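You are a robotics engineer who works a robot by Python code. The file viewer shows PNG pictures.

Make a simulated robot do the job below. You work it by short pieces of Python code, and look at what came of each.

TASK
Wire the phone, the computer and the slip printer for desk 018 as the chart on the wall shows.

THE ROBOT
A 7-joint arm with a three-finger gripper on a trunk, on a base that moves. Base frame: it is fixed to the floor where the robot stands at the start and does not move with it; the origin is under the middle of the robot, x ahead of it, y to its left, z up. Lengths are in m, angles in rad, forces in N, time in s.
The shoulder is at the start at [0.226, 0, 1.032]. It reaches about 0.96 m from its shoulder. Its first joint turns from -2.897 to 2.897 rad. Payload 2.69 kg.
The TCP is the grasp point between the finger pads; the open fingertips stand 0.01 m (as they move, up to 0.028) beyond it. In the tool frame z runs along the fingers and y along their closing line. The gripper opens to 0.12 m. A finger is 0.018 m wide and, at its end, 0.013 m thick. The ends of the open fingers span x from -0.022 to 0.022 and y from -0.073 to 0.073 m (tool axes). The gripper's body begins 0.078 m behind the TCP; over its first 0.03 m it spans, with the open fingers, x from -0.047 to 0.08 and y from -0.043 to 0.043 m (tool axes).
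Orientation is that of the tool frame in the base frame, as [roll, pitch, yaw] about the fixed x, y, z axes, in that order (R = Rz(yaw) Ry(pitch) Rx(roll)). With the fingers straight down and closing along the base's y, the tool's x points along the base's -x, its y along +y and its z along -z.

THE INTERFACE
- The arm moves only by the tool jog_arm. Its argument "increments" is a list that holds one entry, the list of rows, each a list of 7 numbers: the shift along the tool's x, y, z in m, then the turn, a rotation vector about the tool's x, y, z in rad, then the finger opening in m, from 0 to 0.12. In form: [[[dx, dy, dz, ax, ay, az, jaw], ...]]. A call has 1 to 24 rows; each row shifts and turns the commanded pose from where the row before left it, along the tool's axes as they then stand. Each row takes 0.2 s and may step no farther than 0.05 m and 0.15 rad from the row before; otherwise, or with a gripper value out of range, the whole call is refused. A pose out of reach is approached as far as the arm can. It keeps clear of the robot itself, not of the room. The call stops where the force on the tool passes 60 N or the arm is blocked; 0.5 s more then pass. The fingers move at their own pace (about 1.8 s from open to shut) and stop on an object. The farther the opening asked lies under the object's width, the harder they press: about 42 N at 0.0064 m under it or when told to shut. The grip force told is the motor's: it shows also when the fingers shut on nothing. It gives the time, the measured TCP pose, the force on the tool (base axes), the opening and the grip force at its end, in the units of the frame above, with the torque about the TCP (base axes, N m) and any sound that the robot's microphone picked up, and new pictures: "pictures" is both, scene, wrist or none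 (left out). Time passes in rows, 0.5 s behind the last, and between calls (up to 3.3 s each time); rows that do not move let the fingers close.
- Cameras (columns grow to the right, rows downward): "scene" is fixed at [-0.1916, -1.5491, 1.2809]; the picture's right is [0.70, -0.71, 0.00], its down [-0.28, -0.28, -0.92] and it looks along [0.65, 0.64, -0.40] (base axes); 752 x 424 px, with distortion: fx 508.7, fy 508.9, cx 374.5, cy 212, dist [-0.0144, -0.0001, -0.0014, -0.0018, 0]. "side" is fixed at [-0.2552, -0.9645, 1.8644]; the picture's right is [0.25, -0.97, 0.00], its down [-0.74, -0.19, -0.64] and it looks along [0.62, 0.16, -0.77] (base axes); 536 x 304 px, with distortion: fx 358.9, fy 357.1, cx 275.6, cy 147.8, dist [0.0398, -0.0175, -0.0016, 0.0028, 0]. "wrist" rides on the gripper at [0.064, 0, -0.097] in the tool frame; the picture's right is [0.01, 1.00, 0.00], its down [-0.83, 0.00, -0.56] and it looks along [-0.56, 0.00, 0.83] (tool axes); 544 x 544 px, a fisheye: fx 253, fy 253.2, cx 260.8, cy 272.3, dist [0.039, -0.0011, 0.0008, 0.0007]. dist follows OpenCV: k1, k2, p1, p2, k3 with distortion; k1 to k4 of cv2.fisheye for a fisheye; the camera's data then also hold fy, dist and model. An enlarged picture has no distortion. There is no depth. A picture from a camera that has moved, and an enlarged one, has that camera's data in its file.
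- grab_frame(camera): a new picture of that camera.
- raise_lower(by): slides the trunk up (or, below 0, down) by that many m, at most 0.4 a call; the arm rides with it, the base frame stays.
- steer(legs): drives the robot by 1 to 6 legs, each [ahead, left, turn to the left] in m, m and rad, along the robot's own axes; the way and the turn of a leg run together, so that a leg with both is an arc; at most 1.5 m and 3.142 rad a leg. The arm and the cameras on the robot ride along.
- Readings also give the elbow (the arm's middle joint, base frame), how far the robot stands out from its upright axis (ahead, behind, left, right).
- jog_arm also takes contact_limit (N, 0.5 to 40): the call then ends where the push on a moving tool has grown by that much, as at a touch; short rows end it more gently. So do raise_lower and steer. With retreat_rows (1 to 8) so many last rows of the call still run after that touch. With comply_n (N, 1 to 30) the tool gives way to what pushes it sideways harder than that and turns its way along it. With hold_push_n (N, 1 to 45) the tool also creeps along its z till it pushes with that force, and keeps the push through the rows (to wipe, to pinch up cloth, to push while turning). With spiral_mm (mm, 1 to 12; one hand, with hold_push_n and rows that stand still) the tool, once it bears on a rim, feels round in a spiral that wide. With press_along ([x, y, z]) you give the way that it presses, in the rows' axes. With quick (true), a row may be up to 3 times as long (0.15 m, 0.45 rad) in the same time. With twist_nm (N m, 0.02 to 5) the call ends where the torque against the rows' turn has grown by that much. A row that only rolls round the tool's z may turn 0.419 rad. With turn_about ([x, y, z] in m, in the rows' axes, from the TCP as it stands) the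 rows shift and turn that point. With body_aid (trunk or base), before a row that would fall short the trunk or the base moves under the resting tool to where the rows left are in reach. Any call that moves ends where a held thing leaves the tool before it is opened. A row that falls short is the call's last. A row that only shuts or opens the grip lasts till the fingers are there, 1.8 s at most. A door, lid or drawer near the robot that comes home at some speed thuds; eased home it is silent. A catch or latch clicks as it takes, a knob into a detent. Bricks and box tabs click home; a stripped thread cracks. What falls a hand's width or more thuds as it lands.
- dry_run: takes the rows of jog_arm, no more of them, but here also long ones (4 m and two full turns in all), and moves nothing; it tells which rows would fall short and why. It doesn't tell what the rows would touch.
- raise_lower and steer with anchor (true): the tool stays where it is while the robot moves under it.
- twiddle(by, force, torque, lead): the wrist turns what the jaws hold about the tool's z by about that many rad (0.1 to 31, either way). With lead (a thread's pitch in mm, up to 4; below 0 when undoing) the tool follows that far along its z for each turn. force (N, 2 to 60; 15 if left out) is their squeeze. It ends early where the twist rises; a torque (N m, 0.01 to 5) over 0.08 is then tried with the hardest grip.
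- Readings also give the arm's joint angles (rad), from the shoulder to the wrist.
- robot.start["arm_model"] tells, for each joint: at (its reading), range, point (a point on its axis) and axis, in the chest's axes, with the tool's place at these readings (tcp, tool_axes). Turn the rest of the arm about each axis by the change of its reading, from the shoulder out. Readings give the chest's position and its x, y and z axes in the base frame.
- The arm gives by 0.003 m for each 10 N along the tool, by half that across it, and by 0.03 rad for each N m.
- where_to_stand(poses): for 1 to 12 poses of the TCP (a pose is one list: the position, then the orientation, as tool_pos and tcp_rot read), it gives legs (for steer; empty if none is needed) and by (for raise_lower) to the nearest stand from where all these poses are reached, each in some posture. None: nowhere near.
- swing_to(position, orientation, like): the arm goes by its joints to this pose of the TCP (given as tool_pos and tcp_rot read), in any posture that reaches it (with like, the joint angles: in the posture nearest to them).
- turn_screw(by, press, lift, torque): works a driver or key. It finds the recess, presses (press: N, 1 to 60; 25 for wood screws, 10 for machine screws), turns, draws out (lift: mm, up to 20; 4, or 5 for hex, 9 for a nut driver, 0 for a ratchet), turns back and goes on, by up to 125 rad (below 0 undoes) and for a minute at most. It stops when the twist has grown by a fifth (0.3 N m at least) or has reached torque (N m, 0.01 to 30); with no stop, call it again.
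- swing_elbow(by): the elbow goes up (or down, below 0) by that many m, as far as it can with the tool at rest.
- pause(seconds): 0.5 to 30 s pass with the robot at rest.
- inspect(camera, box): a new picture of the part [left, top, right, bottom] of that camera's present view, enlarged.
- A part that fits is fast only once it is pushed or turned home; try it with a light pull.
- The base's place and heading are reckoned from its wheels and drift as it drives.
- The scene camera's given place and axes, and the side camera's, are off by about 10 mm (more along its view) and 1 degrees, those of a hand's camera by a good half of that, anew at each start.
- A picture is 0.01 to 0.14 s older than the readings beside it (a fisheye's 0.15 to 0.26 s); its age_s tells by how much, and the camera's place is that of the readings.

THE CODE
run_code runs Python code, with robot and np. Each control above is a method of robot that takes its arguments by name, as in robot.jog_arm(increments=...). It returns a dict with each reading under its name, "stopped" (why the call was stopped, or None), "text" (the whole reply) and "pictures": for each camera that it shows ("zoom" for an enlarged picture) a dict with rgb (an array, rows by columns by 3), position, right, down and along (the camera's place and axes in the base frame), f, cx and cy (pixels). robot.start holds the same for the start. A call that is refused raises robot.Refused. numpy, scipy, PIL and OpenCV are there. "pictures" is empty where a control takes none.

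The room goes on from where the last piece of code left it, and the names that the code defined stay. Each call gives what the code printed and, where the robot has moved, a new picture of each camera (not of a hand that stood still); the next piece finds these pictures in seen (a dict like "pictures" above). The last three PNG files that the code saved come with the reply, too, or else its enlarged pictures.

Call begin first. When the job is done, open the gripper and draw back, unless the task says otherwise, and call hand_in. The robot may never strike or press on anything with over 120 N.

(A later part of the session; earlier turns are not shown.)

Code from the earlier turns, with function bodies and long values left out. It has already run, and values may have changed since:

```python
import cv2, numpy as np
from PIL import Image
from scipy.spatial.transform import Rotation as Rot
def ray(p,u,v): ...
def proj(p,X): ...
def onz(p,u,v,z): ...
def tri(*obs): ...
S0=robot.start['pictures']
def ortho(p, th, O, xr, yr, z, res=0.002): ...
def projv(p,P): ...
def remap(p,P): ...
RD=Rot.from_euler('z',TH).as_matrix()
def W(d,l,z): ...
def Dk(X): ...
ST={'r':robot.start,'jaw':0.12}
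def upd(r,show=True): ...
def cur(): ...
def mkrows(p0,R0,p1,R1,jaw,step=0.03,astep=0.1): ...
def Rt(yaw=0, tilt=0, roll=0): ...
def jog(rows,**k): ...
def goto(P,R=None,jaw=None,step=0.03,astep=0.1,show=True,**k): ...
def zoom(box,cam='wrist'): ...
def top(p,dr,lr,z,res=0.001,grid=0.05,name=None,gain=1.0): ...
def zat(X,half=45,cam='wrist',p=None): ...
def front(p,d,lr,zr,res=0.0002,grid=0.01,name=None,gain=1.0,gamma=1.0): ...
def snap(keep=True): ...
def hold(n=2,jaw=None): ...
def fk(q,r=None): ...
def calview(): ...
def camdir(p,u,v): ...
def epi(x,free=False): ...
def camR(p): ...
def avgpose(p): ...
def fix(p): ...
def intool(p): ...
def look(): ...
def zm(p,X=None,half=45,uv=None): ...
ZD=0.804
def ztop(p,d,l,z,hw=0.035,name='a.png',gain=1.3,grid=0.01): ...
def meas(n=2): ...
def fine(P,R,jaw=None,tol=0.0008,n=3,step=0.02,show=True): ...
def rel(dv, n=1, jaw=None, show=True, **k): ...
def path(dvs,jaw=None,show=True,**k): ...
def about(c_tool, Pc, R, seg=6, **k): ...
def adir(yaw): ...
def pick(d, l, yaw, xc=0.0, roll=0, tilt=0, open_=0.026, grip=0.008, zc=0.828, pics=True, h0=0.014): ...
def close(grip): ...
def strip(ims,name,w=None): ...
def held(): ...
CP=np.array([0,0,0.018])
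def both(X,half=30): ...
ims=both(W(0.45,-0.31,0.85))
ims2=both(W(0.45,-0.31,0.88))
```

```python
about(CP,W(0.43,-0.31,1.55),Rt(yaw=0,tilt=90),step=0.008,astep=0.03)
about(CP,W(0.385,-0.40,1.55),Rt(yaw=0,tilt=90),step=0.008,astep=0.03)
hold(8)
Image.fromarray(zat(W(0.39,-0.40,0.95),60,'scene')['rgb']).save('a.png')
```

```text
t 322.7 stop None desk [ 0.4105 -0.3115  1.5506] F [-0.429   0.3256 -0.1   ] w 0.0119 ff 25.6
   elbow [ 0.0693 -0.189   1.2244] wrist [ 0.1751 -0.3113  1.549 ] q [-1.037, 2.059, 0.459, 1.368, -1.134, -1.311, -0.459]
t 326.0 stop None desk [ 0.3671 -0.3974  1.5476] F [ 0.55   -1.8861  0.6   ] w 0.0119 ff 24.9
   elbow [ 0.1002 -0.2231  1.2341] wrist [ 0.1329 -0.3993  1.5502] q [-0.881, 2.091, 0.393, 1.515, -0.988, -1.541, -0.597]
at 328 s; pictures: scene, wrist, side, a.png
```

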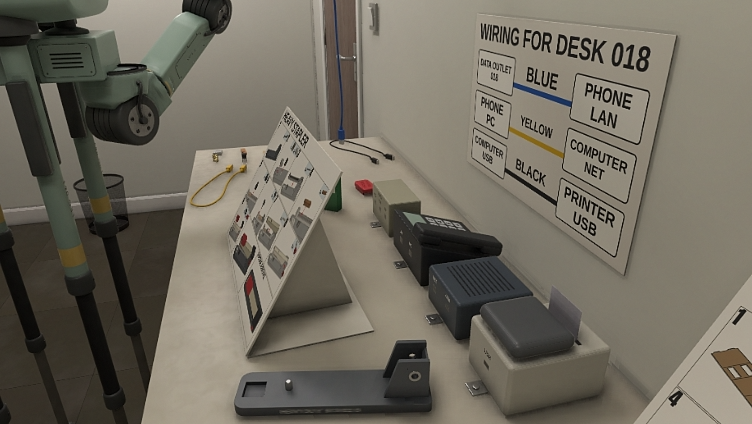

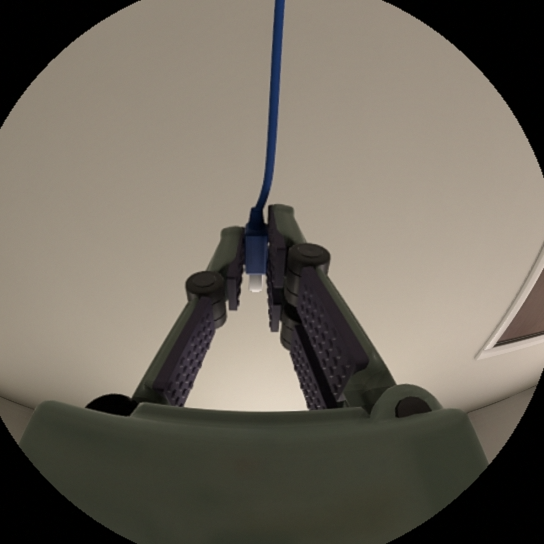

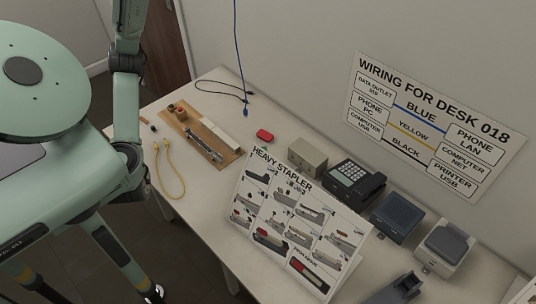

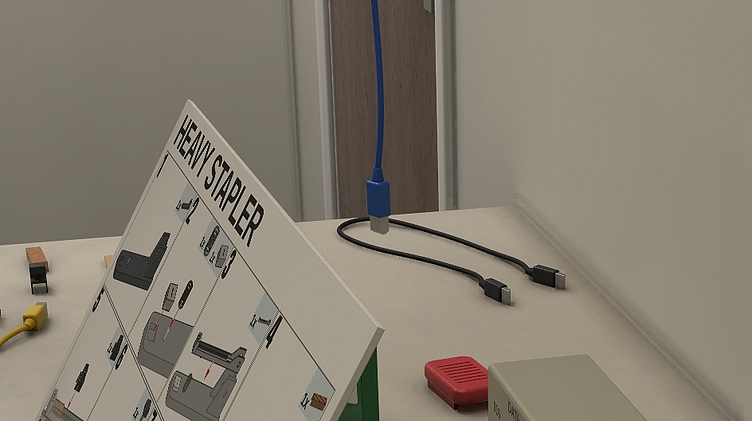

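```python
zs=zoom([330,160,480,280],'scene');zd=zoom([240,110,350,190],'side')
Image.fromarray(zs['rgb']).save('a.png');Image.fromarray(zd['rgb']).resize((1072,612),Image.BICUBIC).save('b.png')
print(zd['rgb'].shape)
X,e=tri((seen['scene'],341,141),(seen['side'],246,117));print(Dk(X),e)
for P in [(0.4219,-0.7192,0.880),(0.4883,-0.720,0.880),(0.423,-0.586,0.880),(0.4083,-0.6517,0.8085)]:
    print(P,proj(zs,W(*P)),proj(zd,W(*P))*2)
```

```text
(306, 536, 3)
[ 0.3799 -0.4227  0.9439] [0.0069, 0.0069]
(0.4219, -0.7192, 0.88) [315.2595 178.438 ] [689.8632 429.944 ]
(0.4883, -0.72, 0.88) [425.7711 167.75  ] [786.8714 349.9364]
(0.423, -0.586, 0.88) [260.1281  98.8056] [479.3131 267.5449]
(0.4083, -0.6517, 0.8085) [263.2995 245.1088] [552.4148 455.2046]
at 328 s; pictures: a.png, b.png
```

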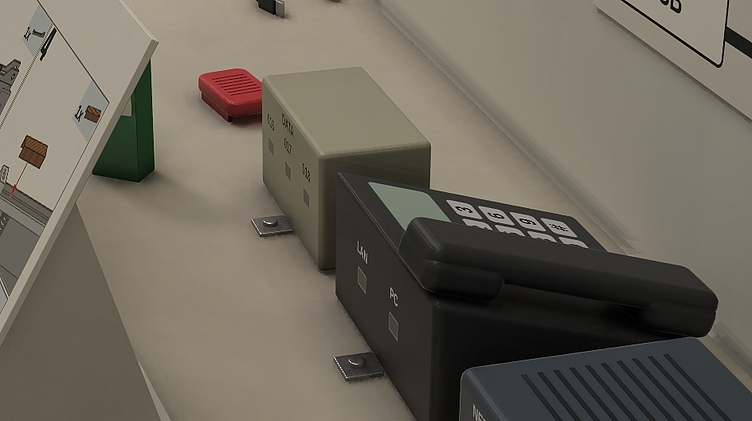

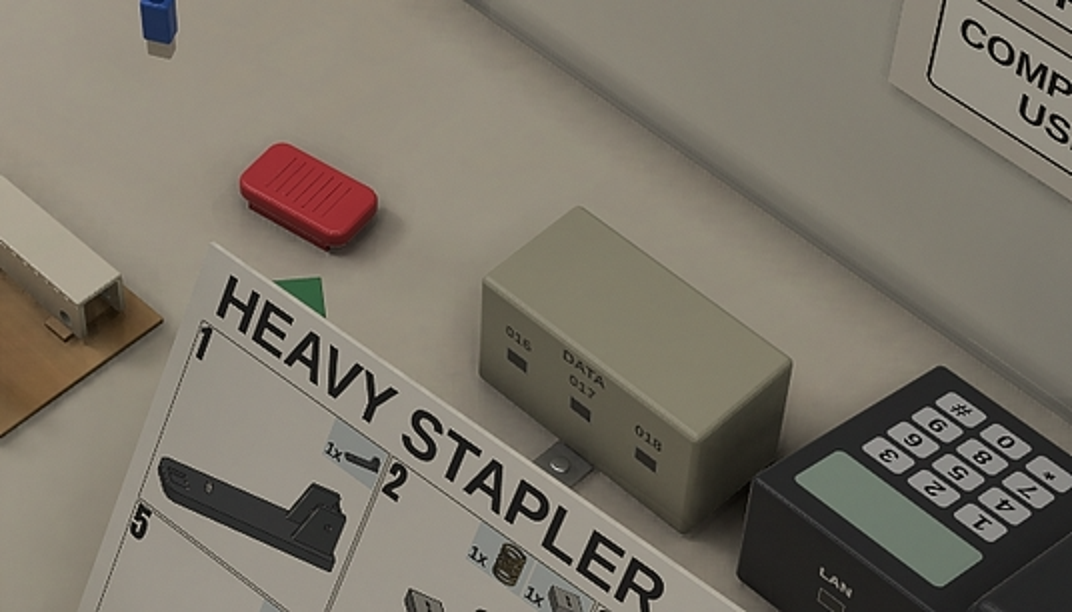

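```python
def rotfit(z,pairs):
    a=np.array([ray(z,u,v)[1] for P,(u,v) in pairs]);b=np.array([(W(*P)-z['position'])/np.linalg.norm(W(*P)-z['position']) for P,_ in pairs])
    ax=np.cross(a,b).mean(0);return Rot.from_rotvec(ax).as_matrix()
Pk=[(0.4219,-0.7192,0.880),(0.4883,-0.720,0.880),(0.423,-0.586,0.880),(0.4083,-0.6517,0.8085)]
CR={'scene':rotfit(zs,list(zip(Pk,[(323,156),(429,146),(264,77),(270,222)]))),'side':rotfit(zd,list(zip(Pk,[(347,220),(396,180),(241.5,140.5),(280.5,232)])))}
def cfix(p,cam):
    q=dict(p)
    for k in('right','down','along'): q[k]=CR[cam]@p[k]
    return q
def zfix(X,half,cam):
    p=cfix(S0[cam],cam);return cfix(zat(X,half,cam,p=p),cam)
X,e=tri((cfix(seen['scene'],'scene'),341,141),(cfix(seen['side'],'side'),246,117));print('tip',Dk(X),e)
X,e=tri((cfix(S0['scene'],'scene'),288,106),(cfix(S0['side'],'side'),253,142));print('signTL',Dk(X),e)
X,e=tri((cfix(S0['scene'],'scene'),341,172),(cfix(S0['side'],'side'),373,225));print('signTR',Dk(X),e)
r=upd(robot.steer(legs=[[0,-0.2,0]],contact_limit=20));print(r['robot x, y, heading'],Dk([*r['robot x, y, heading'][:2],0]))
hold(6)
if held(): about(CP,W(0.36,-0.75,1.54),Rt(yaw=0,tilt=90),step=0.008,astep=0.03)
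if held(): about(CP,W(0.355,-1.04,1.47),Rt(yaw=0,tilt=90),step=0.008,astep=0.03)
hold(12)
Image.fromarray(zfix(W(0.355,-1.04,0.87),60,'scene')['rgb']).save('a.png')
```

```text
tip [ 0.3853 -0.4042  0.9261] [0.0002, 0.0002]
signTL [ 0.2449 -0.6075  1.0644] [0.0009, 0.0009]
signTR [ 0.2729 -1.015   1.0642] [0.0007, 0.0007]
t 332.3 stop None desk [ 0.3673 -0.5949  1.5489] F [-0.6688 -0.0519 -0.1   ] w 0.0119 ff 25.2
[-0.1077, -0.4621, -0.539] [-0.3251 -0.6446  0.    ]
t 338.3 stop None desk [ 0.3418 -0.751   1.5407] F [ 0.6004 -0.2226 -0.1   ] w 0.0119 ff 24.9
   elbow [ 0.1646 -0.5367  1.2552] wrist [ 0.1072 -0.7502  1.5418] q [-0.431, 2.161, 0.489, 1.555, -0.681, -1.81, -0.707]
t 347.3 stop None desk [ 0.338  -1.0395  1.467 ] F [-0.0861  0.5316 -1.2   ] w 0.0119 ff 25.9
   elbow [ 0.1733 -0.8156  1.1919] wrist [ 0.1013 -1.0392  1.4675] q [0.503, 1.97, 0.771, 1.246, 0.106, -1.866, -0.674]
at 350 s; pictures: scene, wrist, side, a.png
```

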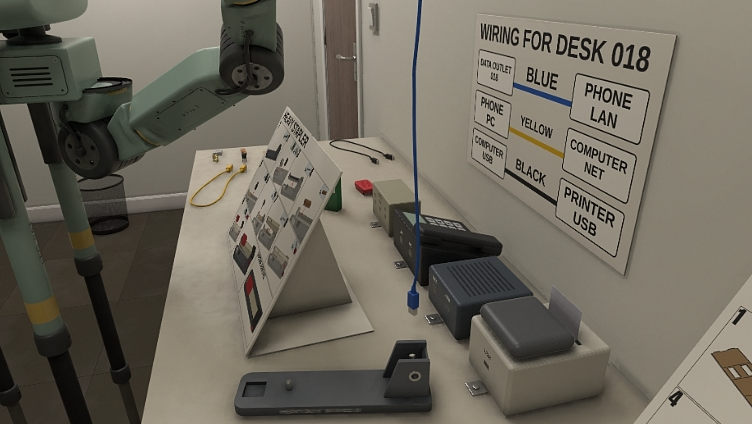

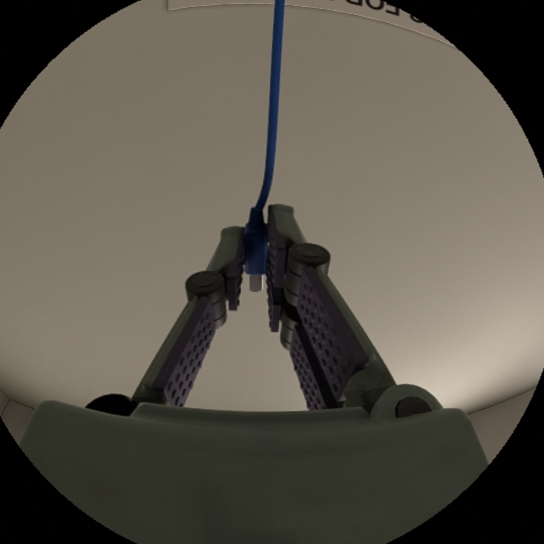

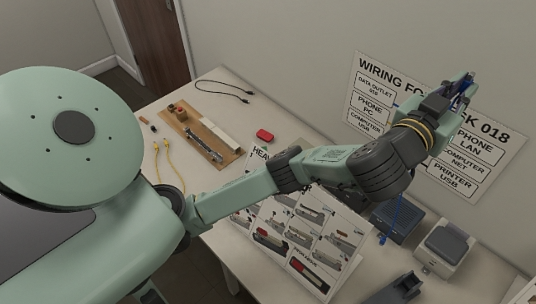

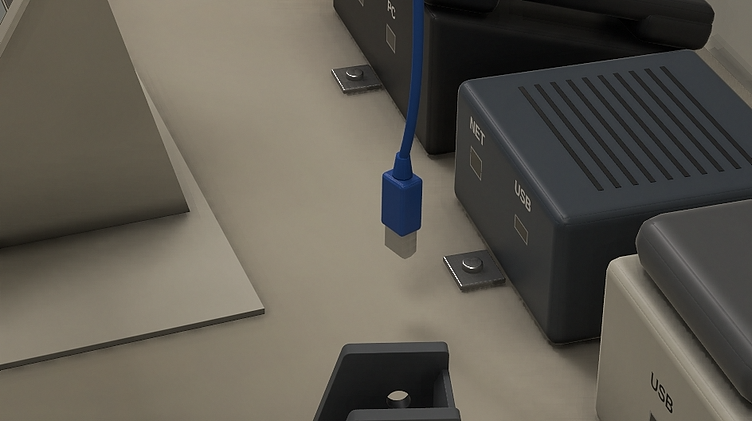

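```python
def sign_pts():
    TL,TR,BL,BR=map(np.array,[(0.245,-0.6075,1.064),(0.273,-1.015,1.064),(0.095,-0.607,0.807),(0.122,-1.018,0.807)])
    P=[(TL*(1-a)+TR*a)*(1-b)+(BL*(1-a)+BR*a)*b for a in np.linspace(0,1,42) for b in np.linspace(0,1,31)]
    for l,d0,d1 in((-0.688,0.278,0.215),(-0.943,0.292,0.235)):
        P+=[np.array([d0,l,0.807])*(1-a)+np.array([d1,l,1.0])*a for a in np.linspace(0,1,21)]
    return np.array(P)
SP=sign_pts()
def segd(P,a,b):
    t=np.clip((P-a)@(b-a)/max((b-a)@(b-a),1e-9),0,1);return np.linalg.norm(P-a-t[:,None]*(b-a),axis=1).min()
def clear(q=None,r=None):
    r=r or ST['r'];pts,R=fk(q if q is not None else r['joint angles'],r);p=np.array([Dk(x) for x in pts]);R=RD.T@R;t=p[7]
    c=dict(upper=segd(SP,p[1],p[3])-0.05,elbow=segd(SP,p[3],p[3])-0.072,fore=segd(SP,p[3],p[5])-0.046,wrist=segd(SP,p[5],p[5])-0.06,
           hand=segd(SP,p[5],t-0.085*R[:,2])-0.055,cam=segd(SP,t+R@[0.066,0,-0.1],t+R@[0.045,0,-0.135])-0.024,fing=segd(SP,t-0.08*R[:,2],t+0.02*R[:,2])-0.035)
    return {k:round(float(v),3) for k,v in c.items()}
print(clear())
ims=[]
for i in range(5):
    ims.append(zfix(W(0.355,-1.04,0.87),36,'scene')['rgb'][60:360,286:466]);upd(robot.pause(seconds=0.7),False)
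strip(ims,'a.png',270)
```

```text
{'upper': 0.105, 'elbow': 0.083, 'fore': 0.109, 'wrist': 0.379, 'hand': 0.35, 'cam': 0.316, 'fing': 0.369}
at 354 s; pictures: scene, wrist, side, a.png
```

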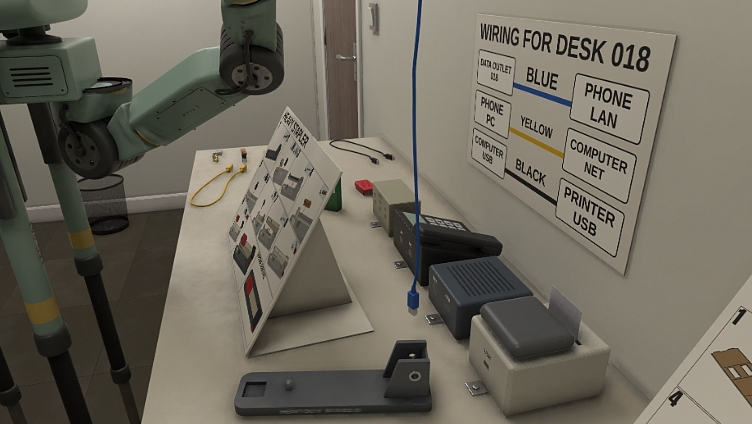

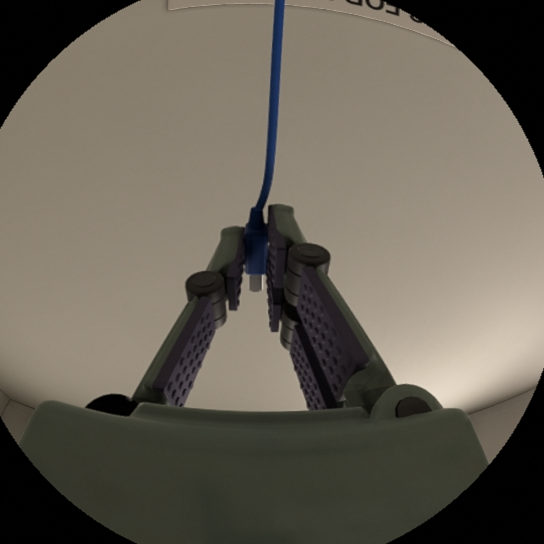

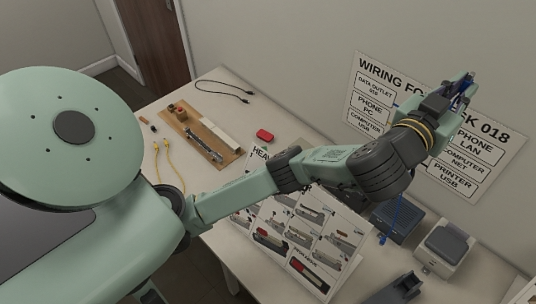

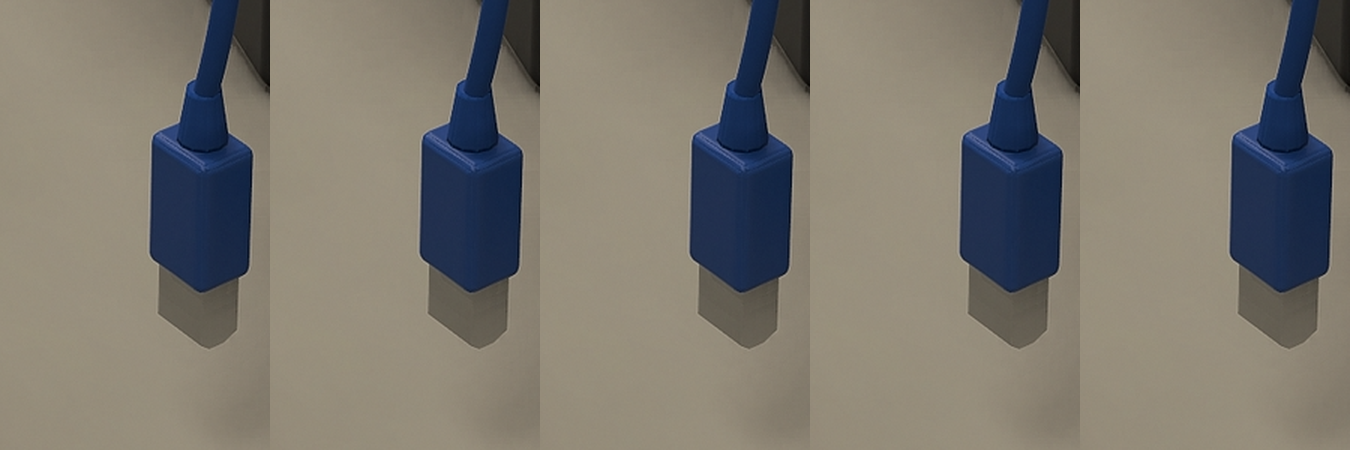

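```python
def safe(c_tool,Pc,R,step=0.01,astep=0.04,chunk=5,minc=0.025,needheld=True,show=True,**k):
    # like about(), in short calls, with a check of the arm's clearance from the sign between them
    p0,R0=cur();c0=p0+R0@c_tool;rv=Rot.from_matrix(R0.T@R).as_rotvec()
    n=int(max(1,np.ceil(np.linalg.norm(Pc-c0)/step),np.ceil(np.linalg.norm(rv)/astep)));rows=[];pp,Rp=p0,R0
    for i in range(1,n+1):
        Ri=R0@Rot.from_rotvec(rv*i/n).as_matrix();pi=c0+(Pc-c0)*i/n-Ri@c_tool
        rows+=mkrows(pp,Rp,pi,Ri,ST['jaw'],0.05,0.15);pp,Rp=pi,Ri
    ok=True;worst=9
    for i in range(0,len(rows),chunk):
        r=upd(robot.jog_arm(increments=[rows[i:i+chunk]],**k),False);c=clear();worst=min(worst,min(c.values()))
        if r['stopped'] or (needheld and not held()): ok=False;print('STOP',r['stopped'],r['width'],r['finger_force']);break
        arm=min(c['upper'],c['elbow'],c['fore'])
        if arm<0.06 and r['elbow'][2]<1.215:
            r=upd(robot.swing_elbow(by=float(min(0.06,1.225-r['elbow'][2]))),False);c=clear()
        if min(c.values())<minc: ok=False;print('TOO NEAR',c);break
    if show:
        p,Rn=cur();print('at',Dk(p+Rn@c_tool),'ang err',np.round(np.degrees(Rot.from_matrix(Rn@R.T).magnitude()),1),'elbow',Dk(ST['r']['elbow']),'q',ST['r']['joint angles'],'w',ST['r']['width'],'worst',worst,clear())
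    return ok
ims=[]
safe(CP,W(0.355,-1.04,1.47),Rt(yaw=-30,tilt=90))
for i in range(3):
    upd(robot.pause(seconds=1.5),False);ims.append(zfix(W(0.355,-1.04,0.87),36,'scene')['rgb'][60:360,286:486])
strip(ims,'a.png',300)
```

```text
at [ 0.355  -1.0399  1.47  ] ang err 0.1 elbow [ 0.2071 -0.6615  1.2202] q [-0.007, 2.061, 0.775, 1.525, -0.709, -1.468, -0.859] w 0.0119 worst 0.052 {'upper': 0.102, 'elbow': 0.088, 'fore': 0.114, 'wrist': 0.364, 'hand': 0.349, 'cam': 0.315, 'fing': 0.369}
at 365 s; pictures: scene, wrist, side, a.png
```

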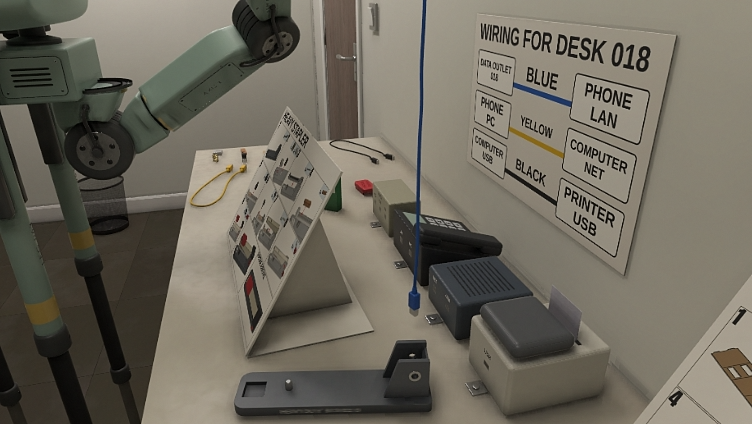

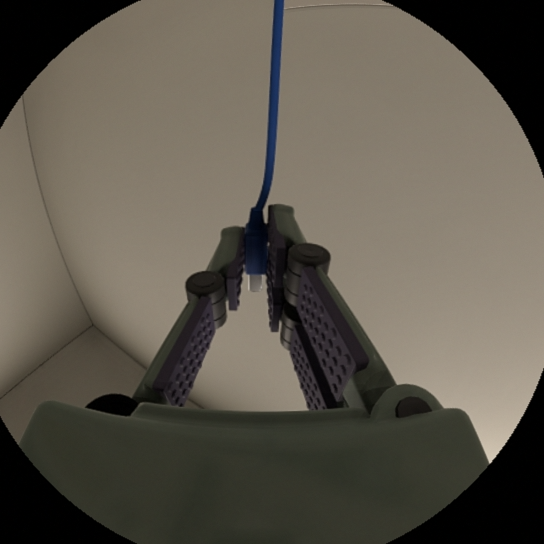

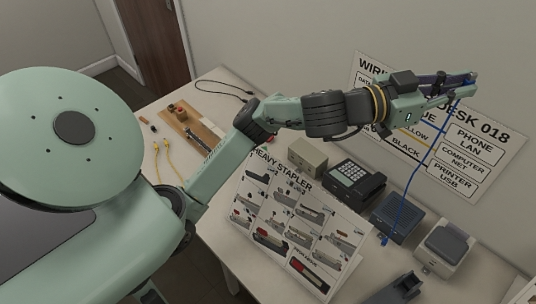

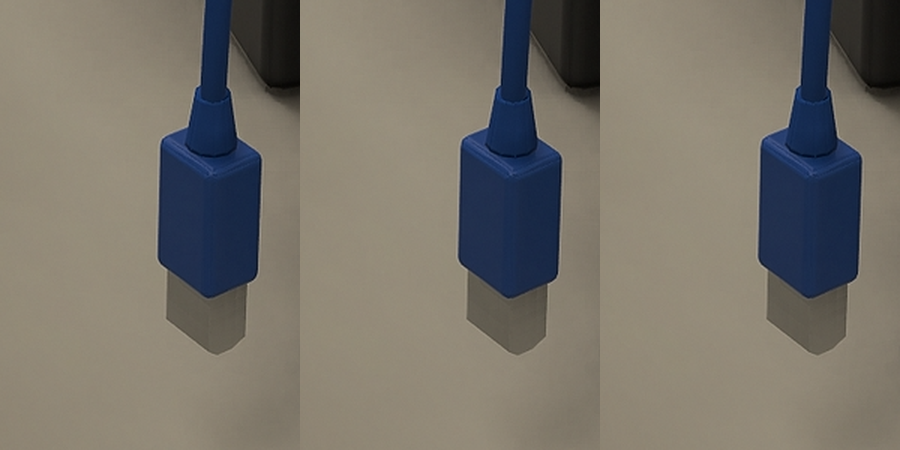

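```python
R=Rt(yaw=-30,tilt=90)
safe(CP,W(0.385,-0.94,1.45),R,step=0.006)
upd(robot.pause(seconds=2),False)
def shot(X,half=36): return zfix(X,half,'scene')['rgb'][:,176:576]
ims=[shot(W(0.37,-0.94,0.85))]
safe(CP,W(0.385,-0.94,1.430),R,step=0.004,show=False)
safe(CP,W(0.360,-0.948,1.422),R,step=0.003,show=False);hold(3)
ims.append(shot(W(0.37,-0.94,0.85)))
safe(CP,W(0.340,-0.955,1.400),R,step=0.003,show=False);hold(3)
ims.append(shot(W(0.37,-0.94,0.85)))
strip(ims,'a.png')
```

```text
at [ 0.3857 -0.9405  1.4503] ang err 0.1 elbow [ 0.2168 -0.5627  1.1956] q [-0.302, 1.965, 0.665, 1.709, -0.846, -1.407, -0.829] w 0.0119 worst 0.055 {'upper': 0.083, 'elbow': 0.067, 'fore': 0.093, 'wrist': 0.337, 'hand': 0.331, 'cam': 0.297, 'fing': 0.353}
at 390 s; pictures: scene, wrist, side, a.png
```

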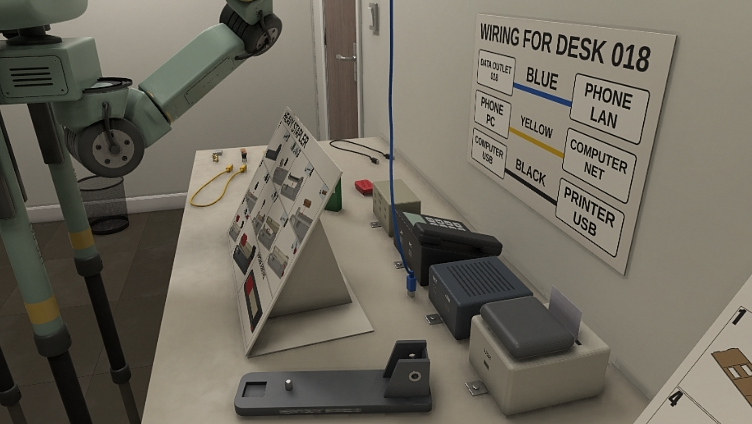

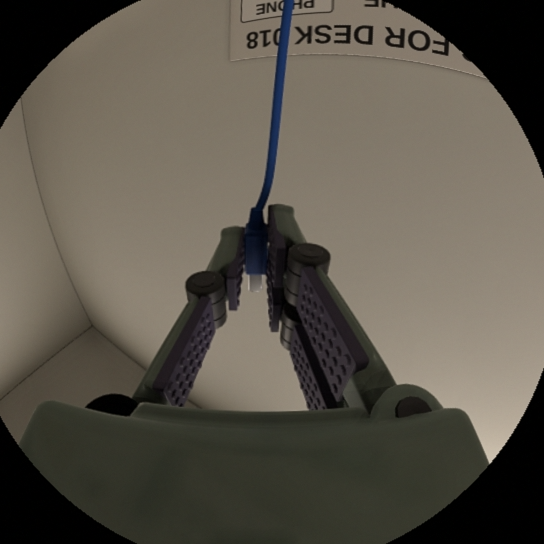

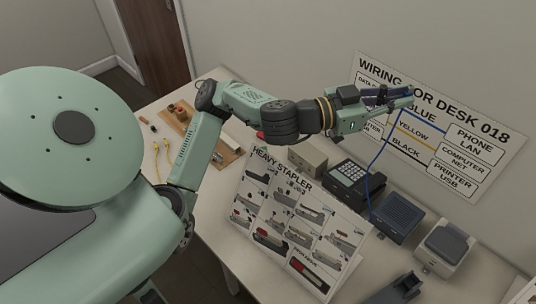

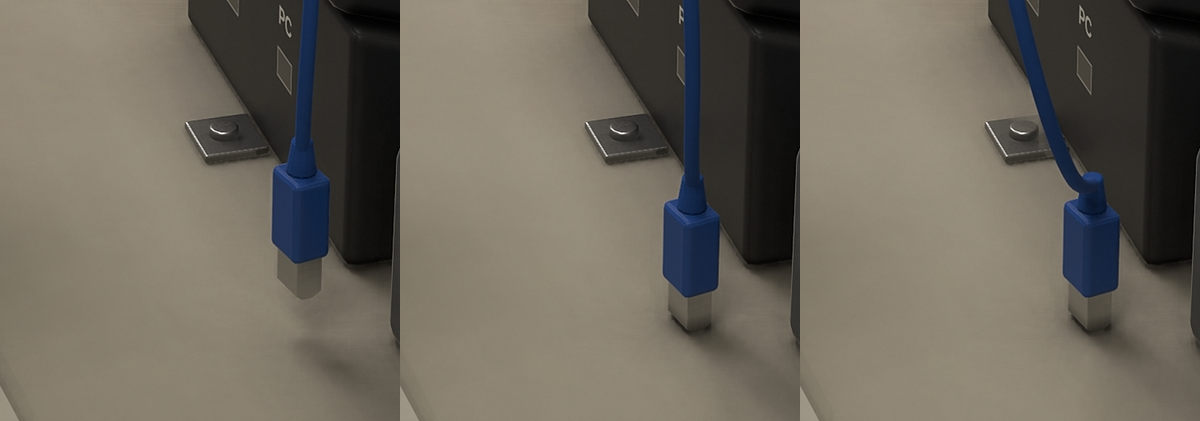

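```python
ims=[]
safe(CP,W(0.27,-0.975,1.412),R,step=0.005);hold(3)
ims.append(shot(W(0.37,-0.94,0.85)))
safe(CP,W(0.245,-0.985,1.400),R,step=0.004,show=False);hold(3)
ims.append(shot(W(0.37,-0.94,0.85)))
safe(CP,W(0.245,-0.985,1.380),R,step=0.004);hold(3)
ims.append(shot(W(0.37,-0.94,0.85)))
strip(ims,'a.png')
```

```text
at [ 0.2723 -0.9743  1.4123] ang err 0.3 elbow [ 0.2138 -0.598   1.2117] q [-0.209, 2.018, 0.661, 1.955, -0.819, -1.674, -1.047] w 0.0119 worst 0.066 {'upper': 0.093, 'elbow': 0.078, 'fore': 0.104, 'wrist': 0.347, 'hand': 0.303, 'cam': 0.275, 'fing': 0.313}
at [ 0.2455 -0.9843  1.3798] ang err 0.1 elbow [ 0.2122 -0.6008  1.2057] q [-0.195, 2.021, 0.698, 2.056, -0.81, -1.735, -1.145] w 0.0119 worst 0.073 {'upper': 0.092, 'elbow': 0.077, 'fore': 0.103, 'wrist': 0.336, 'hand': 0.281, 'cam': 0.256, 'fing': 0.283}
at 401 s; pictures: scene, wrist, side, a.png
```

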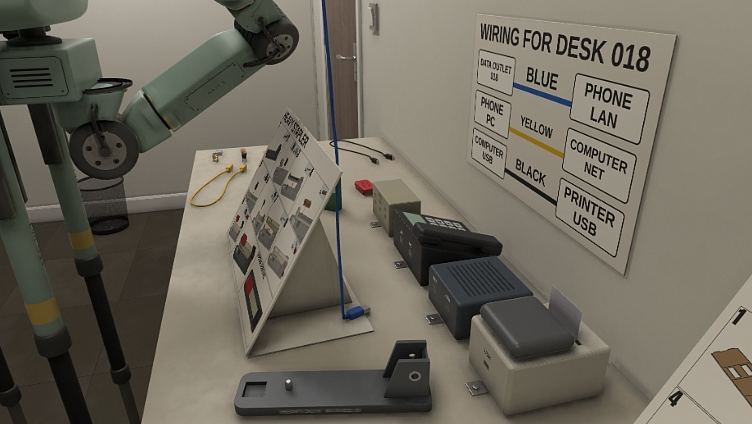

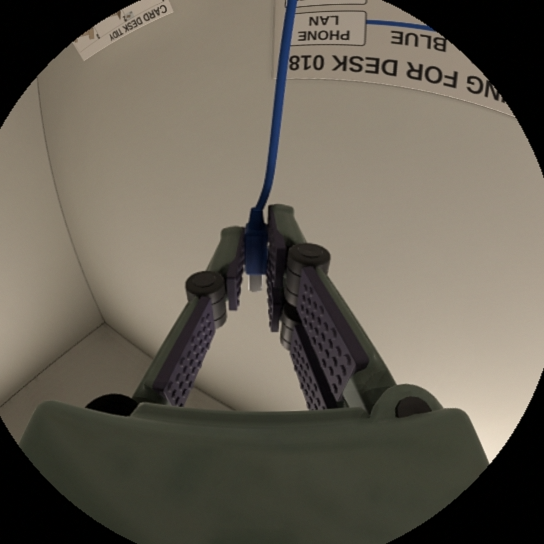

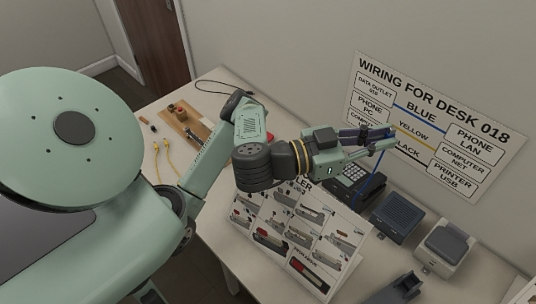

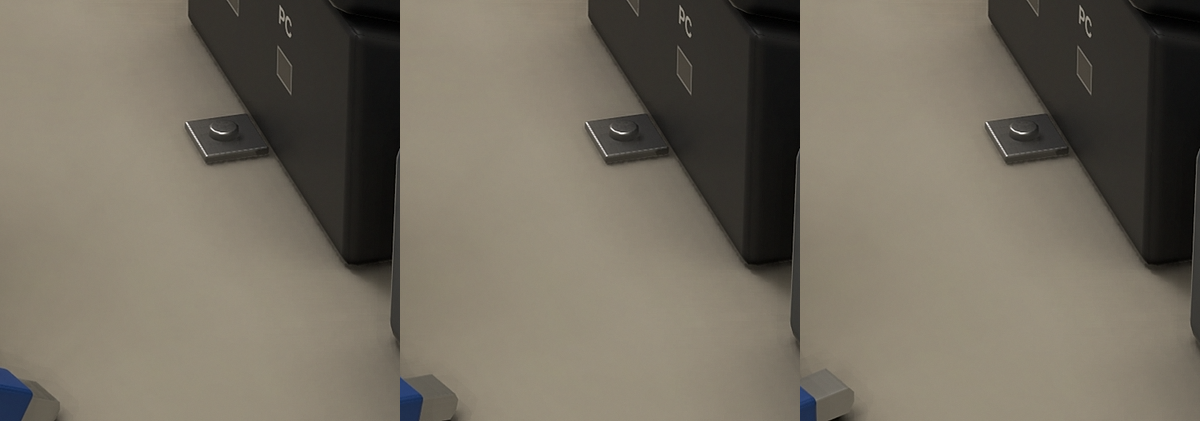

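```python
z=cfix(zoom([320,285,400,335],'scene'),'scene')
print(Dk(onz(cfix(seen['scene'],'scene'),356,313,ZD+0.009)))
```

```text
[ 0.2974 -0.9704  0.813 ]
at 401 s; pictures: 621_zoom.png
```

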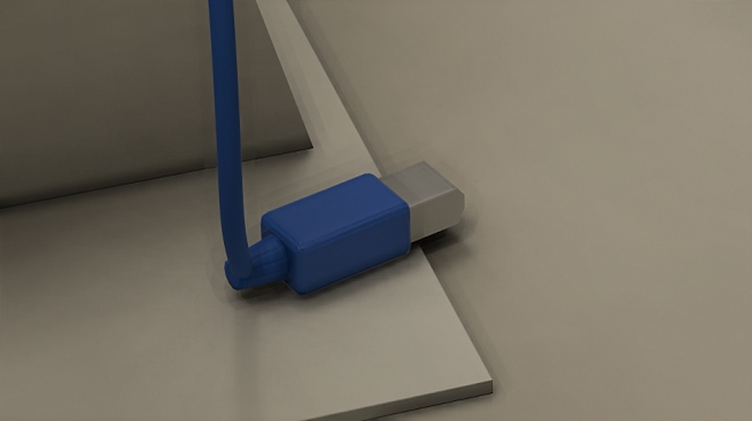

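```python
safe(CP,W(0.30,-0.97,1.41),R,step=0.004,show=False)
safe(CP,W(0.33,-0.965,1.445),R,step=0.004,show=False)
safe(CP,W(0.405,-0.96,1.445),R,step=0.004)
upd(robot.pause(seconds=3),False)
Xs_=W(0.375,-0.965,0.84)
ims=[shot(Xs_)]
safe(CP,W(0.405,-0.96,1.429),R,step=0.003,show=False);hold(3)
safe(CP,W(0.375,-0.965,1.427),R,step=0.003);hold(3)
ims.append(shot(Xs_))
safe(CP,W(0.360,-0.968,1.423),R,step=0.002);hold(3)
ims.append(shot(Xs_))
strip(ims,'a.png')
```

```text
at [ 0.4049 -0.9601  1.4448] ang err 0.1 elbow [ 0.1939 -0.5501  1.221 ] q [-0.384, 2.072, 0.805, 1.658, -0.93, -1.248, -0.932] w 0.0119 worst 0.051 {'upper': 0.118, 'elbow': 0.106, 'fore': 0.132, 'wrist': 0.329, 'hand': 0.326, 'cam': 0.293, 'fing': 0.35}
at [ 0.3756 -0.9649  1.4284] ang err 0.1 elbow [ 0.2171 -0.5718  1.1898] q [-0.283, 1.969, 0.723, 1.758, -0.817, -1.415, -0.906] w 0.0119 worst 0.058 {'upper': 0.08, 'elbow': 0.064, 'fore': 0.09, 'wrist': 0.319, 'hand': 0.309, 'cam': 0.274, 'fing': 0.33}
at [ 0.3607 -0.9683  1.4221] ang err 0.2 elbow [ 0.2115 -0.5619  1.2018] q [-0.309, 1.995, 0.742, 1.801, -0.836, -1.421, -0.967] w 0.0119 worst 0.049 {'upper': 0.09, 'elbow': 0.075, 'fore': 0.101, 'wrist': 0.317, 'hand': 0.303, 'cam': 0.268, 'fing': 0.323}
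at 437 s; pictures: scene, wrist, side, a.png
```

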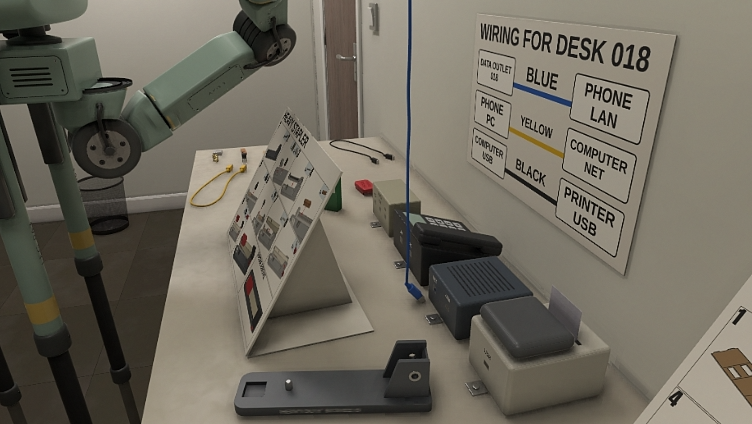

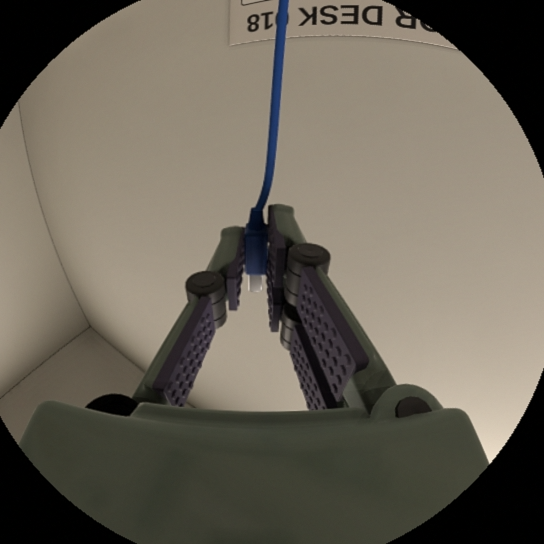

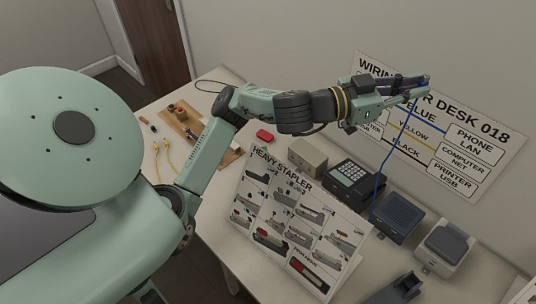

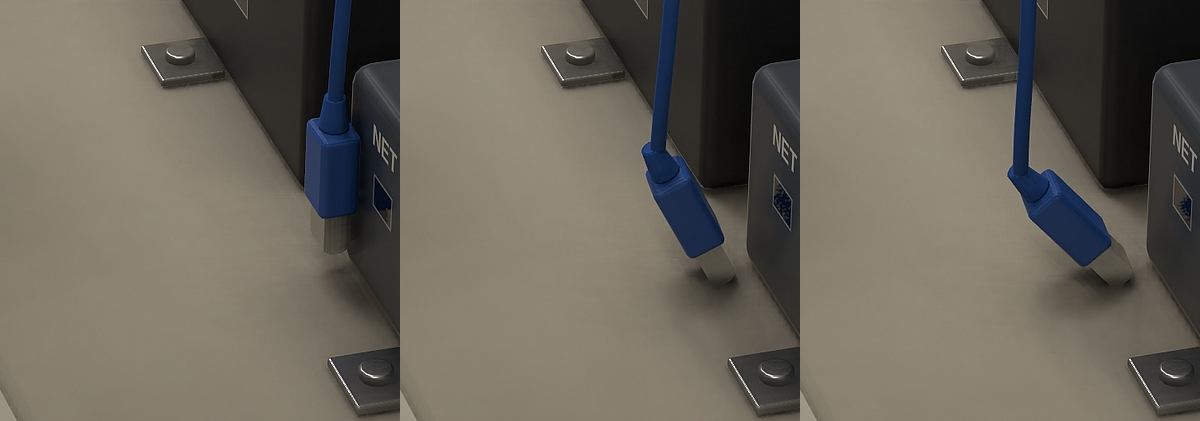

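```python
ok=safe(CP,W(0.352,-0.970,1.385),R,step=0.003);hold(2)
ims=[shot(Xs_)]
ok=ok and safe(CP,W(0.335,-0.92,1.30),Rt(yaw=-20,tilt=80),step=0.008)
ok=ok and safe(CP,W(0.35,-0.84,1.21),Rt(yaw=-10,tilt=55),step=0.008)
ims.append(shot(W(0.35,-0.9,0.87),70))
ok=ok and safe(CP,W(0.42,-0.74,1.13),Rt(yaw=10,tilt=25),step=0.008)
ims.append(shot(W(0.35,-0.9,0.87),70))
strip(ims,'a.png')
```

```text
at [ 0.3519 -0.971   1.3839] ang err 0.3 elbow [ 0.188  -0.5259  1.217 ] q [-0.463, 2.056, 0.831, 1.929, -0.888, -1.314, -1.157] w 0.0119 worst 0.045 {'upper': 0.123, 'elbow': 0.111, 'fore': 0.137, 'wrist': 0.283, 'hand': 0.264, 'cam': 0.229, 'fing': 0.284}
at [ 0.3349 -0.9198  1.3004] ang err 0.5 elbow [ 0.2131 -0.5352  1.1805] q [-0.408, 1.937, 0.784, 2.096, -0.901, -1.716, -1.178] w 0.0119 worst 0.07 {'upper': 0.086, 'elbow': 0.071, 'fore': 0.097, 'wrist': 0.263, 'hand': 0.201, 'cam': 0.174, 'fing': 0.21}
at [ 0.3505 -0.8399  1.2099] ang err 0.4 elbow [ 0.1994 -0.4889  1.1804] q [-0.541, 1.927, 0.791, 2.035, -1.286, -1.868, -1.232] w 0.0119 worst 0.07 {'upper': 0.11, 'elbow': 0.097, 'fore': 0.119, 'wrist': 0.252, 'hand': 0.149, 'cam': 0.14, 'fing': 0.135}
at [ 0.4185 -0.7386  1.1303] ang err 0.2 elbow [ 0.1866 -0.4726  1.1776] q [-0.62, 1.946, 1.011, 1.646, -1.574, -1.948, -1.223] w 0.0119 worst 0.113 {'upper': 0.125, 'elbow': 0.114, 'fore': 0.126, 'wrist': 0.241, 'hand': 0.145, 'cam': 0.131, 'fing': 0.142}
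at 459 s; pictures: scene, wrist, side, a.png
```

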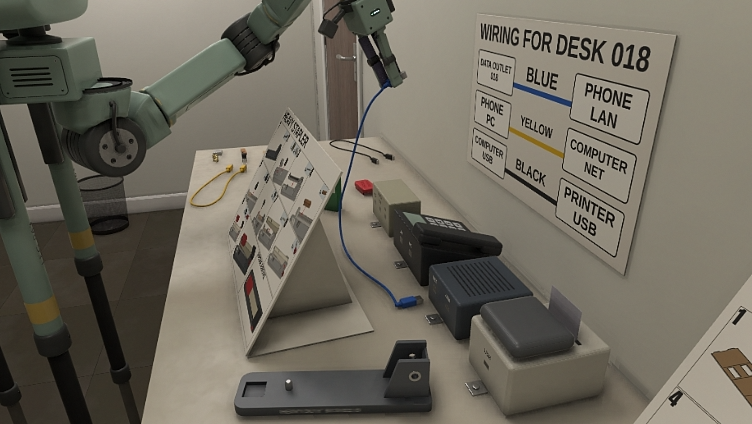

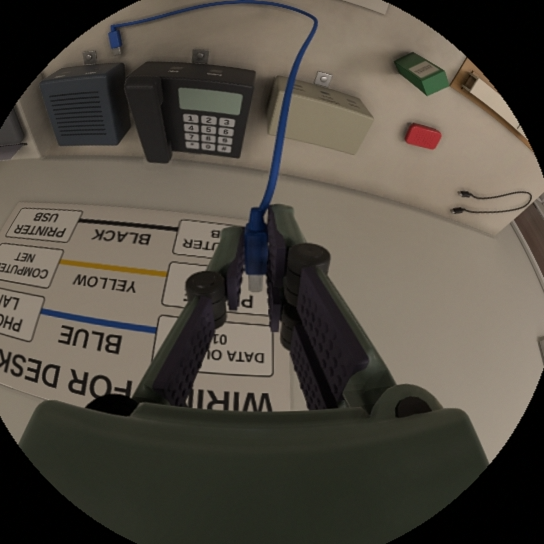

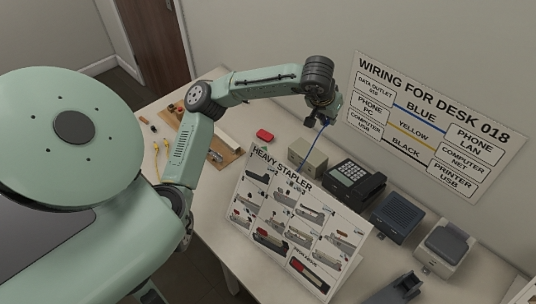

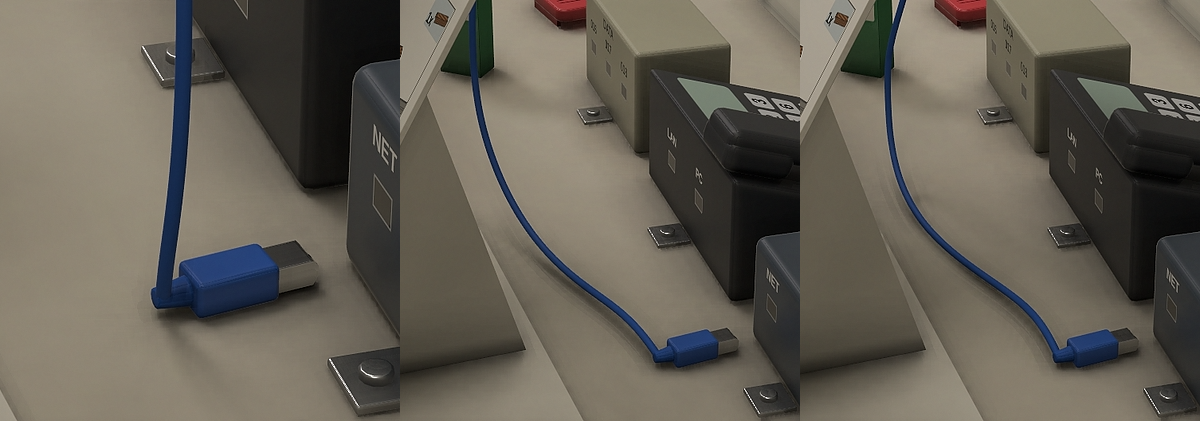

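```python
ok=safe(CP,W(0.455,-0.675,1.0),Rt(yaw=25,tilt=5),step=0.008)
ok=ok and safe(CP,W(0.462,-0.665,0.90),Rt(yaw=30,tilt=0),step=0.008)
if ok:
    r=rel([0,0,-0.022],15,contact_limit=3)
    hold(4,0.024);upd(ST['r'])
    rel([0,0,0.03],6);p=meas(3)
    zz=ztop(p,0.46,-0.665,0.895,hw=0.045,name='a.png')
    Image.fromarray(shot(W(0.38,-0.8,0.87),70)).save('b.png')
```

```text
at [ 0.4547 -0.6761  1.0003] ang err 0.3 elbow [ 0.186  -0.45    1.1344] q [-0.684, 1.845, 1.278, 1.477, -1.742, -1.855, -1.281] w 0.0119 worst 0.094 {'upper': 0.123, 'elbow': 0.112, 'fore': 0.094, 'wrist': 0.205, 'hand': 0.146, 'cam': 0.119, 'fing': 0.165}
at [ 0.4625 -0.6633  0.8991] ang err 0.3 elbow [ 0.1892 -0.4322  1.094 ] q [-0.716, 1.745, 1.433, 1.494, -1.738, -1.723, -1.319] w 0.0119 worst 0.068 {'upper': 0.119, 'elbow': 0.113, 'fore': 0.068, 'wrist': 0.173, 'hand': 0.16, 'cam': 0.138, 'fing': 0.171}
t 470.5 stop stopped in row 11: the force on the tool changed by as much as was asked; the commanded pose now lies on the row's line, as far along as the tool got desk [ 0.4616 -0.6645  0.9055] F [0.0342 0.1372 0.3   ] w 0.0119 ff 25.3
t 471.6 stop None desk [ 0.4614 -0.6645  0.9062] F [-0.0515  0.0857  0.4   ] w 0.0247 ff 0.1
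t 473.3 stop None desk [ 0.4617 -0.6644  0.9362] F [-0.0346  0.4459  0.1   ] w 0.0247 ff 0.0
at 474 s; pictures: scene, wrist, side, a.png, b.png
```

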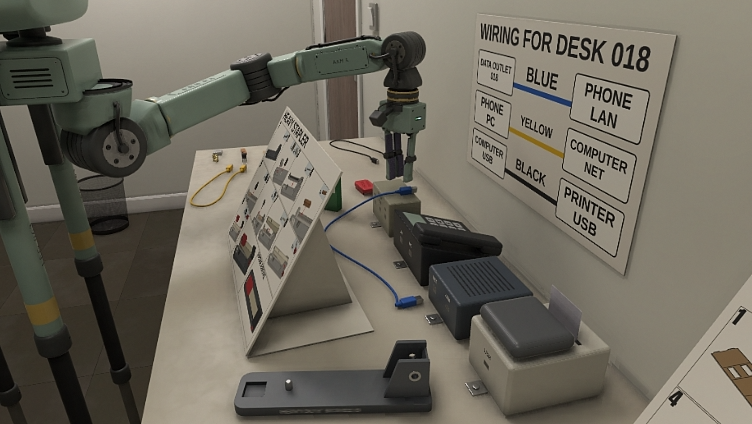

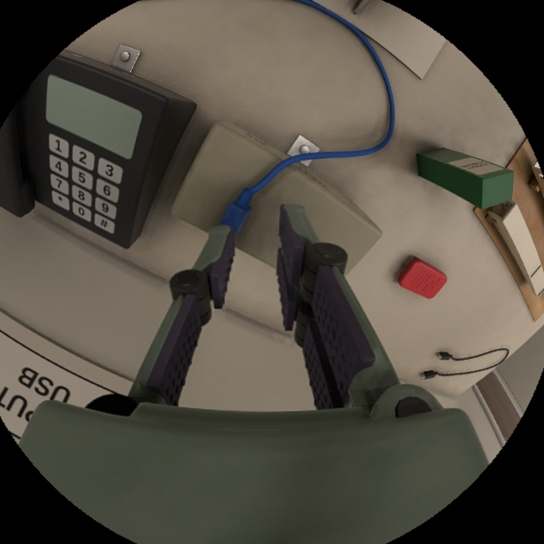

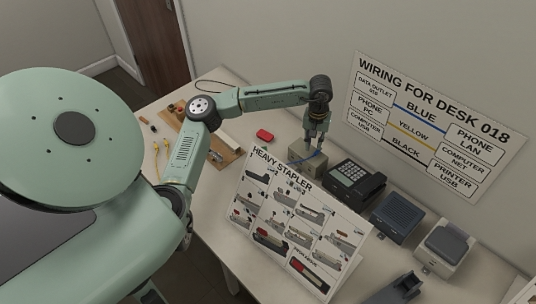

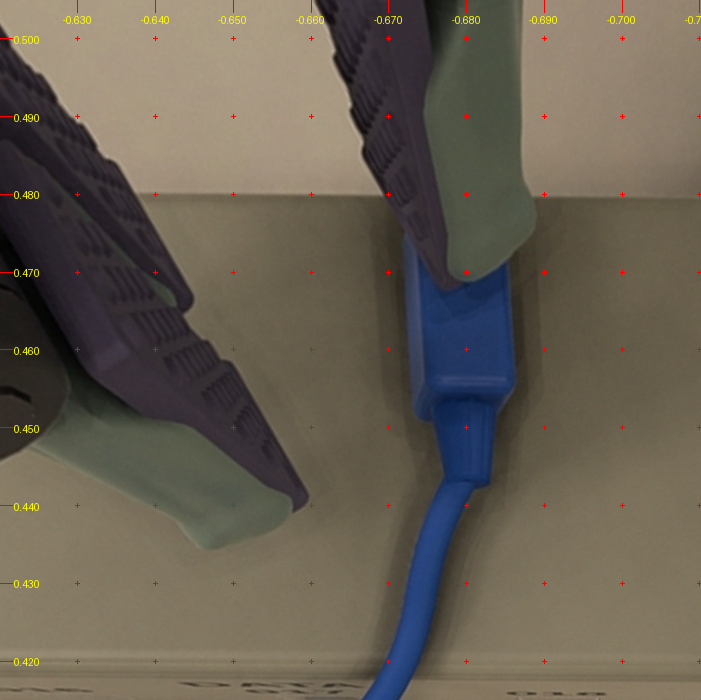

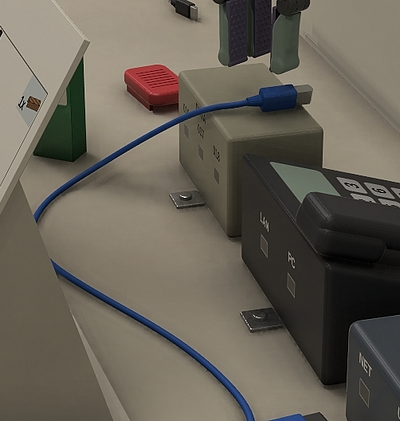

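```python
Z0=np.zeros(3);ST['jaw']=0.03
safe(Z0,W(0.42,-0.70,1.06),Rt(yaw=0),step=0.02,astep=0.08,needheld=False)
upd(robot.swing_elbow(by=0.08));print(Dk(ST['r']['elbow']))
safe(Z0,W(0.385,-0.85,1.04),Rt(yaw=0),step=0.02,needheld=False);hold(1,0.06)
pa=meas(5);za=zm(pa,W(0.41,-0.86,0.84),half=70)
safe(Z0,W(0.375,-0.965,0.97),Rt(yaw=0),step=0.02,needheld=False)
pb=meas(3);zb=ztop(pb,0.385,-0.972,ZD+0.012,hw=0.04,name='a.png')
Image.fromarray(za['rgb']).save('b.png')
```

```text
at [ 0.4193 -0.6994  1.0588] ang err 0.4 elbow [ 0.1882 -0.4592  1.1544] q [-0.66, 1.899, 1.216, 1.456, -1.876, -1.936, -0.904] w 0.0303 worst 0.096 {'upper': 0.123, 'elbow': 0.112, 'fore': 0.108, 'wrist': 0.226, 'hand': 0.132, 'cam': 0.116, 'fing': 0.133}
t 477.5 stop None desk [ 0.4201 -0.6992  1.0596] F [ 0.6688  0.0519 -0.7   ] w 0.0303 ff 0.1
[ 0.1466 -0.4678  1.2258]
at [ 0.3829 -0.8504  1.0408] ang err 0.2 elbow [ 0.2081 -0.5468  1.1923] q [-0.401, 2.035, 1.41, 1.468, -2.023, -1.763, -1.141] w 0.0303 worst 0.071 {'upper': 0.091, 'elbow': 0.076, 'fore': 0.096, 'wrist': 0.185, 'hand': 0.082, 'cam': 0.071, 'fing': 0.087}
TOO NEAR {'upper': 0.098, 'elbow': 0.084, 'fore': 0.101, 'wrist': 0.115, 'hand': 0.051, 'cam': 0.016, 'fing': 0.072}
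at [ 0.3765 -0.9641  0.9678] ang err 0.2 elbow [ 0.2108 -0.6455  1.2165] q [-0.094, 2.147, 1.81, 1.374, -2.182, -1.485, -1.176] w 0.0604 worst 0.016 {'upper': 0.098, 'elbow': 0.084, 'fore': 0.101, 'wrist': 0.115, 'hand': 0.051, 'cam': 0.016, 'fing': 0.072}
at 486 s; pictures: scene, wrist, side, a.png, b.png
```

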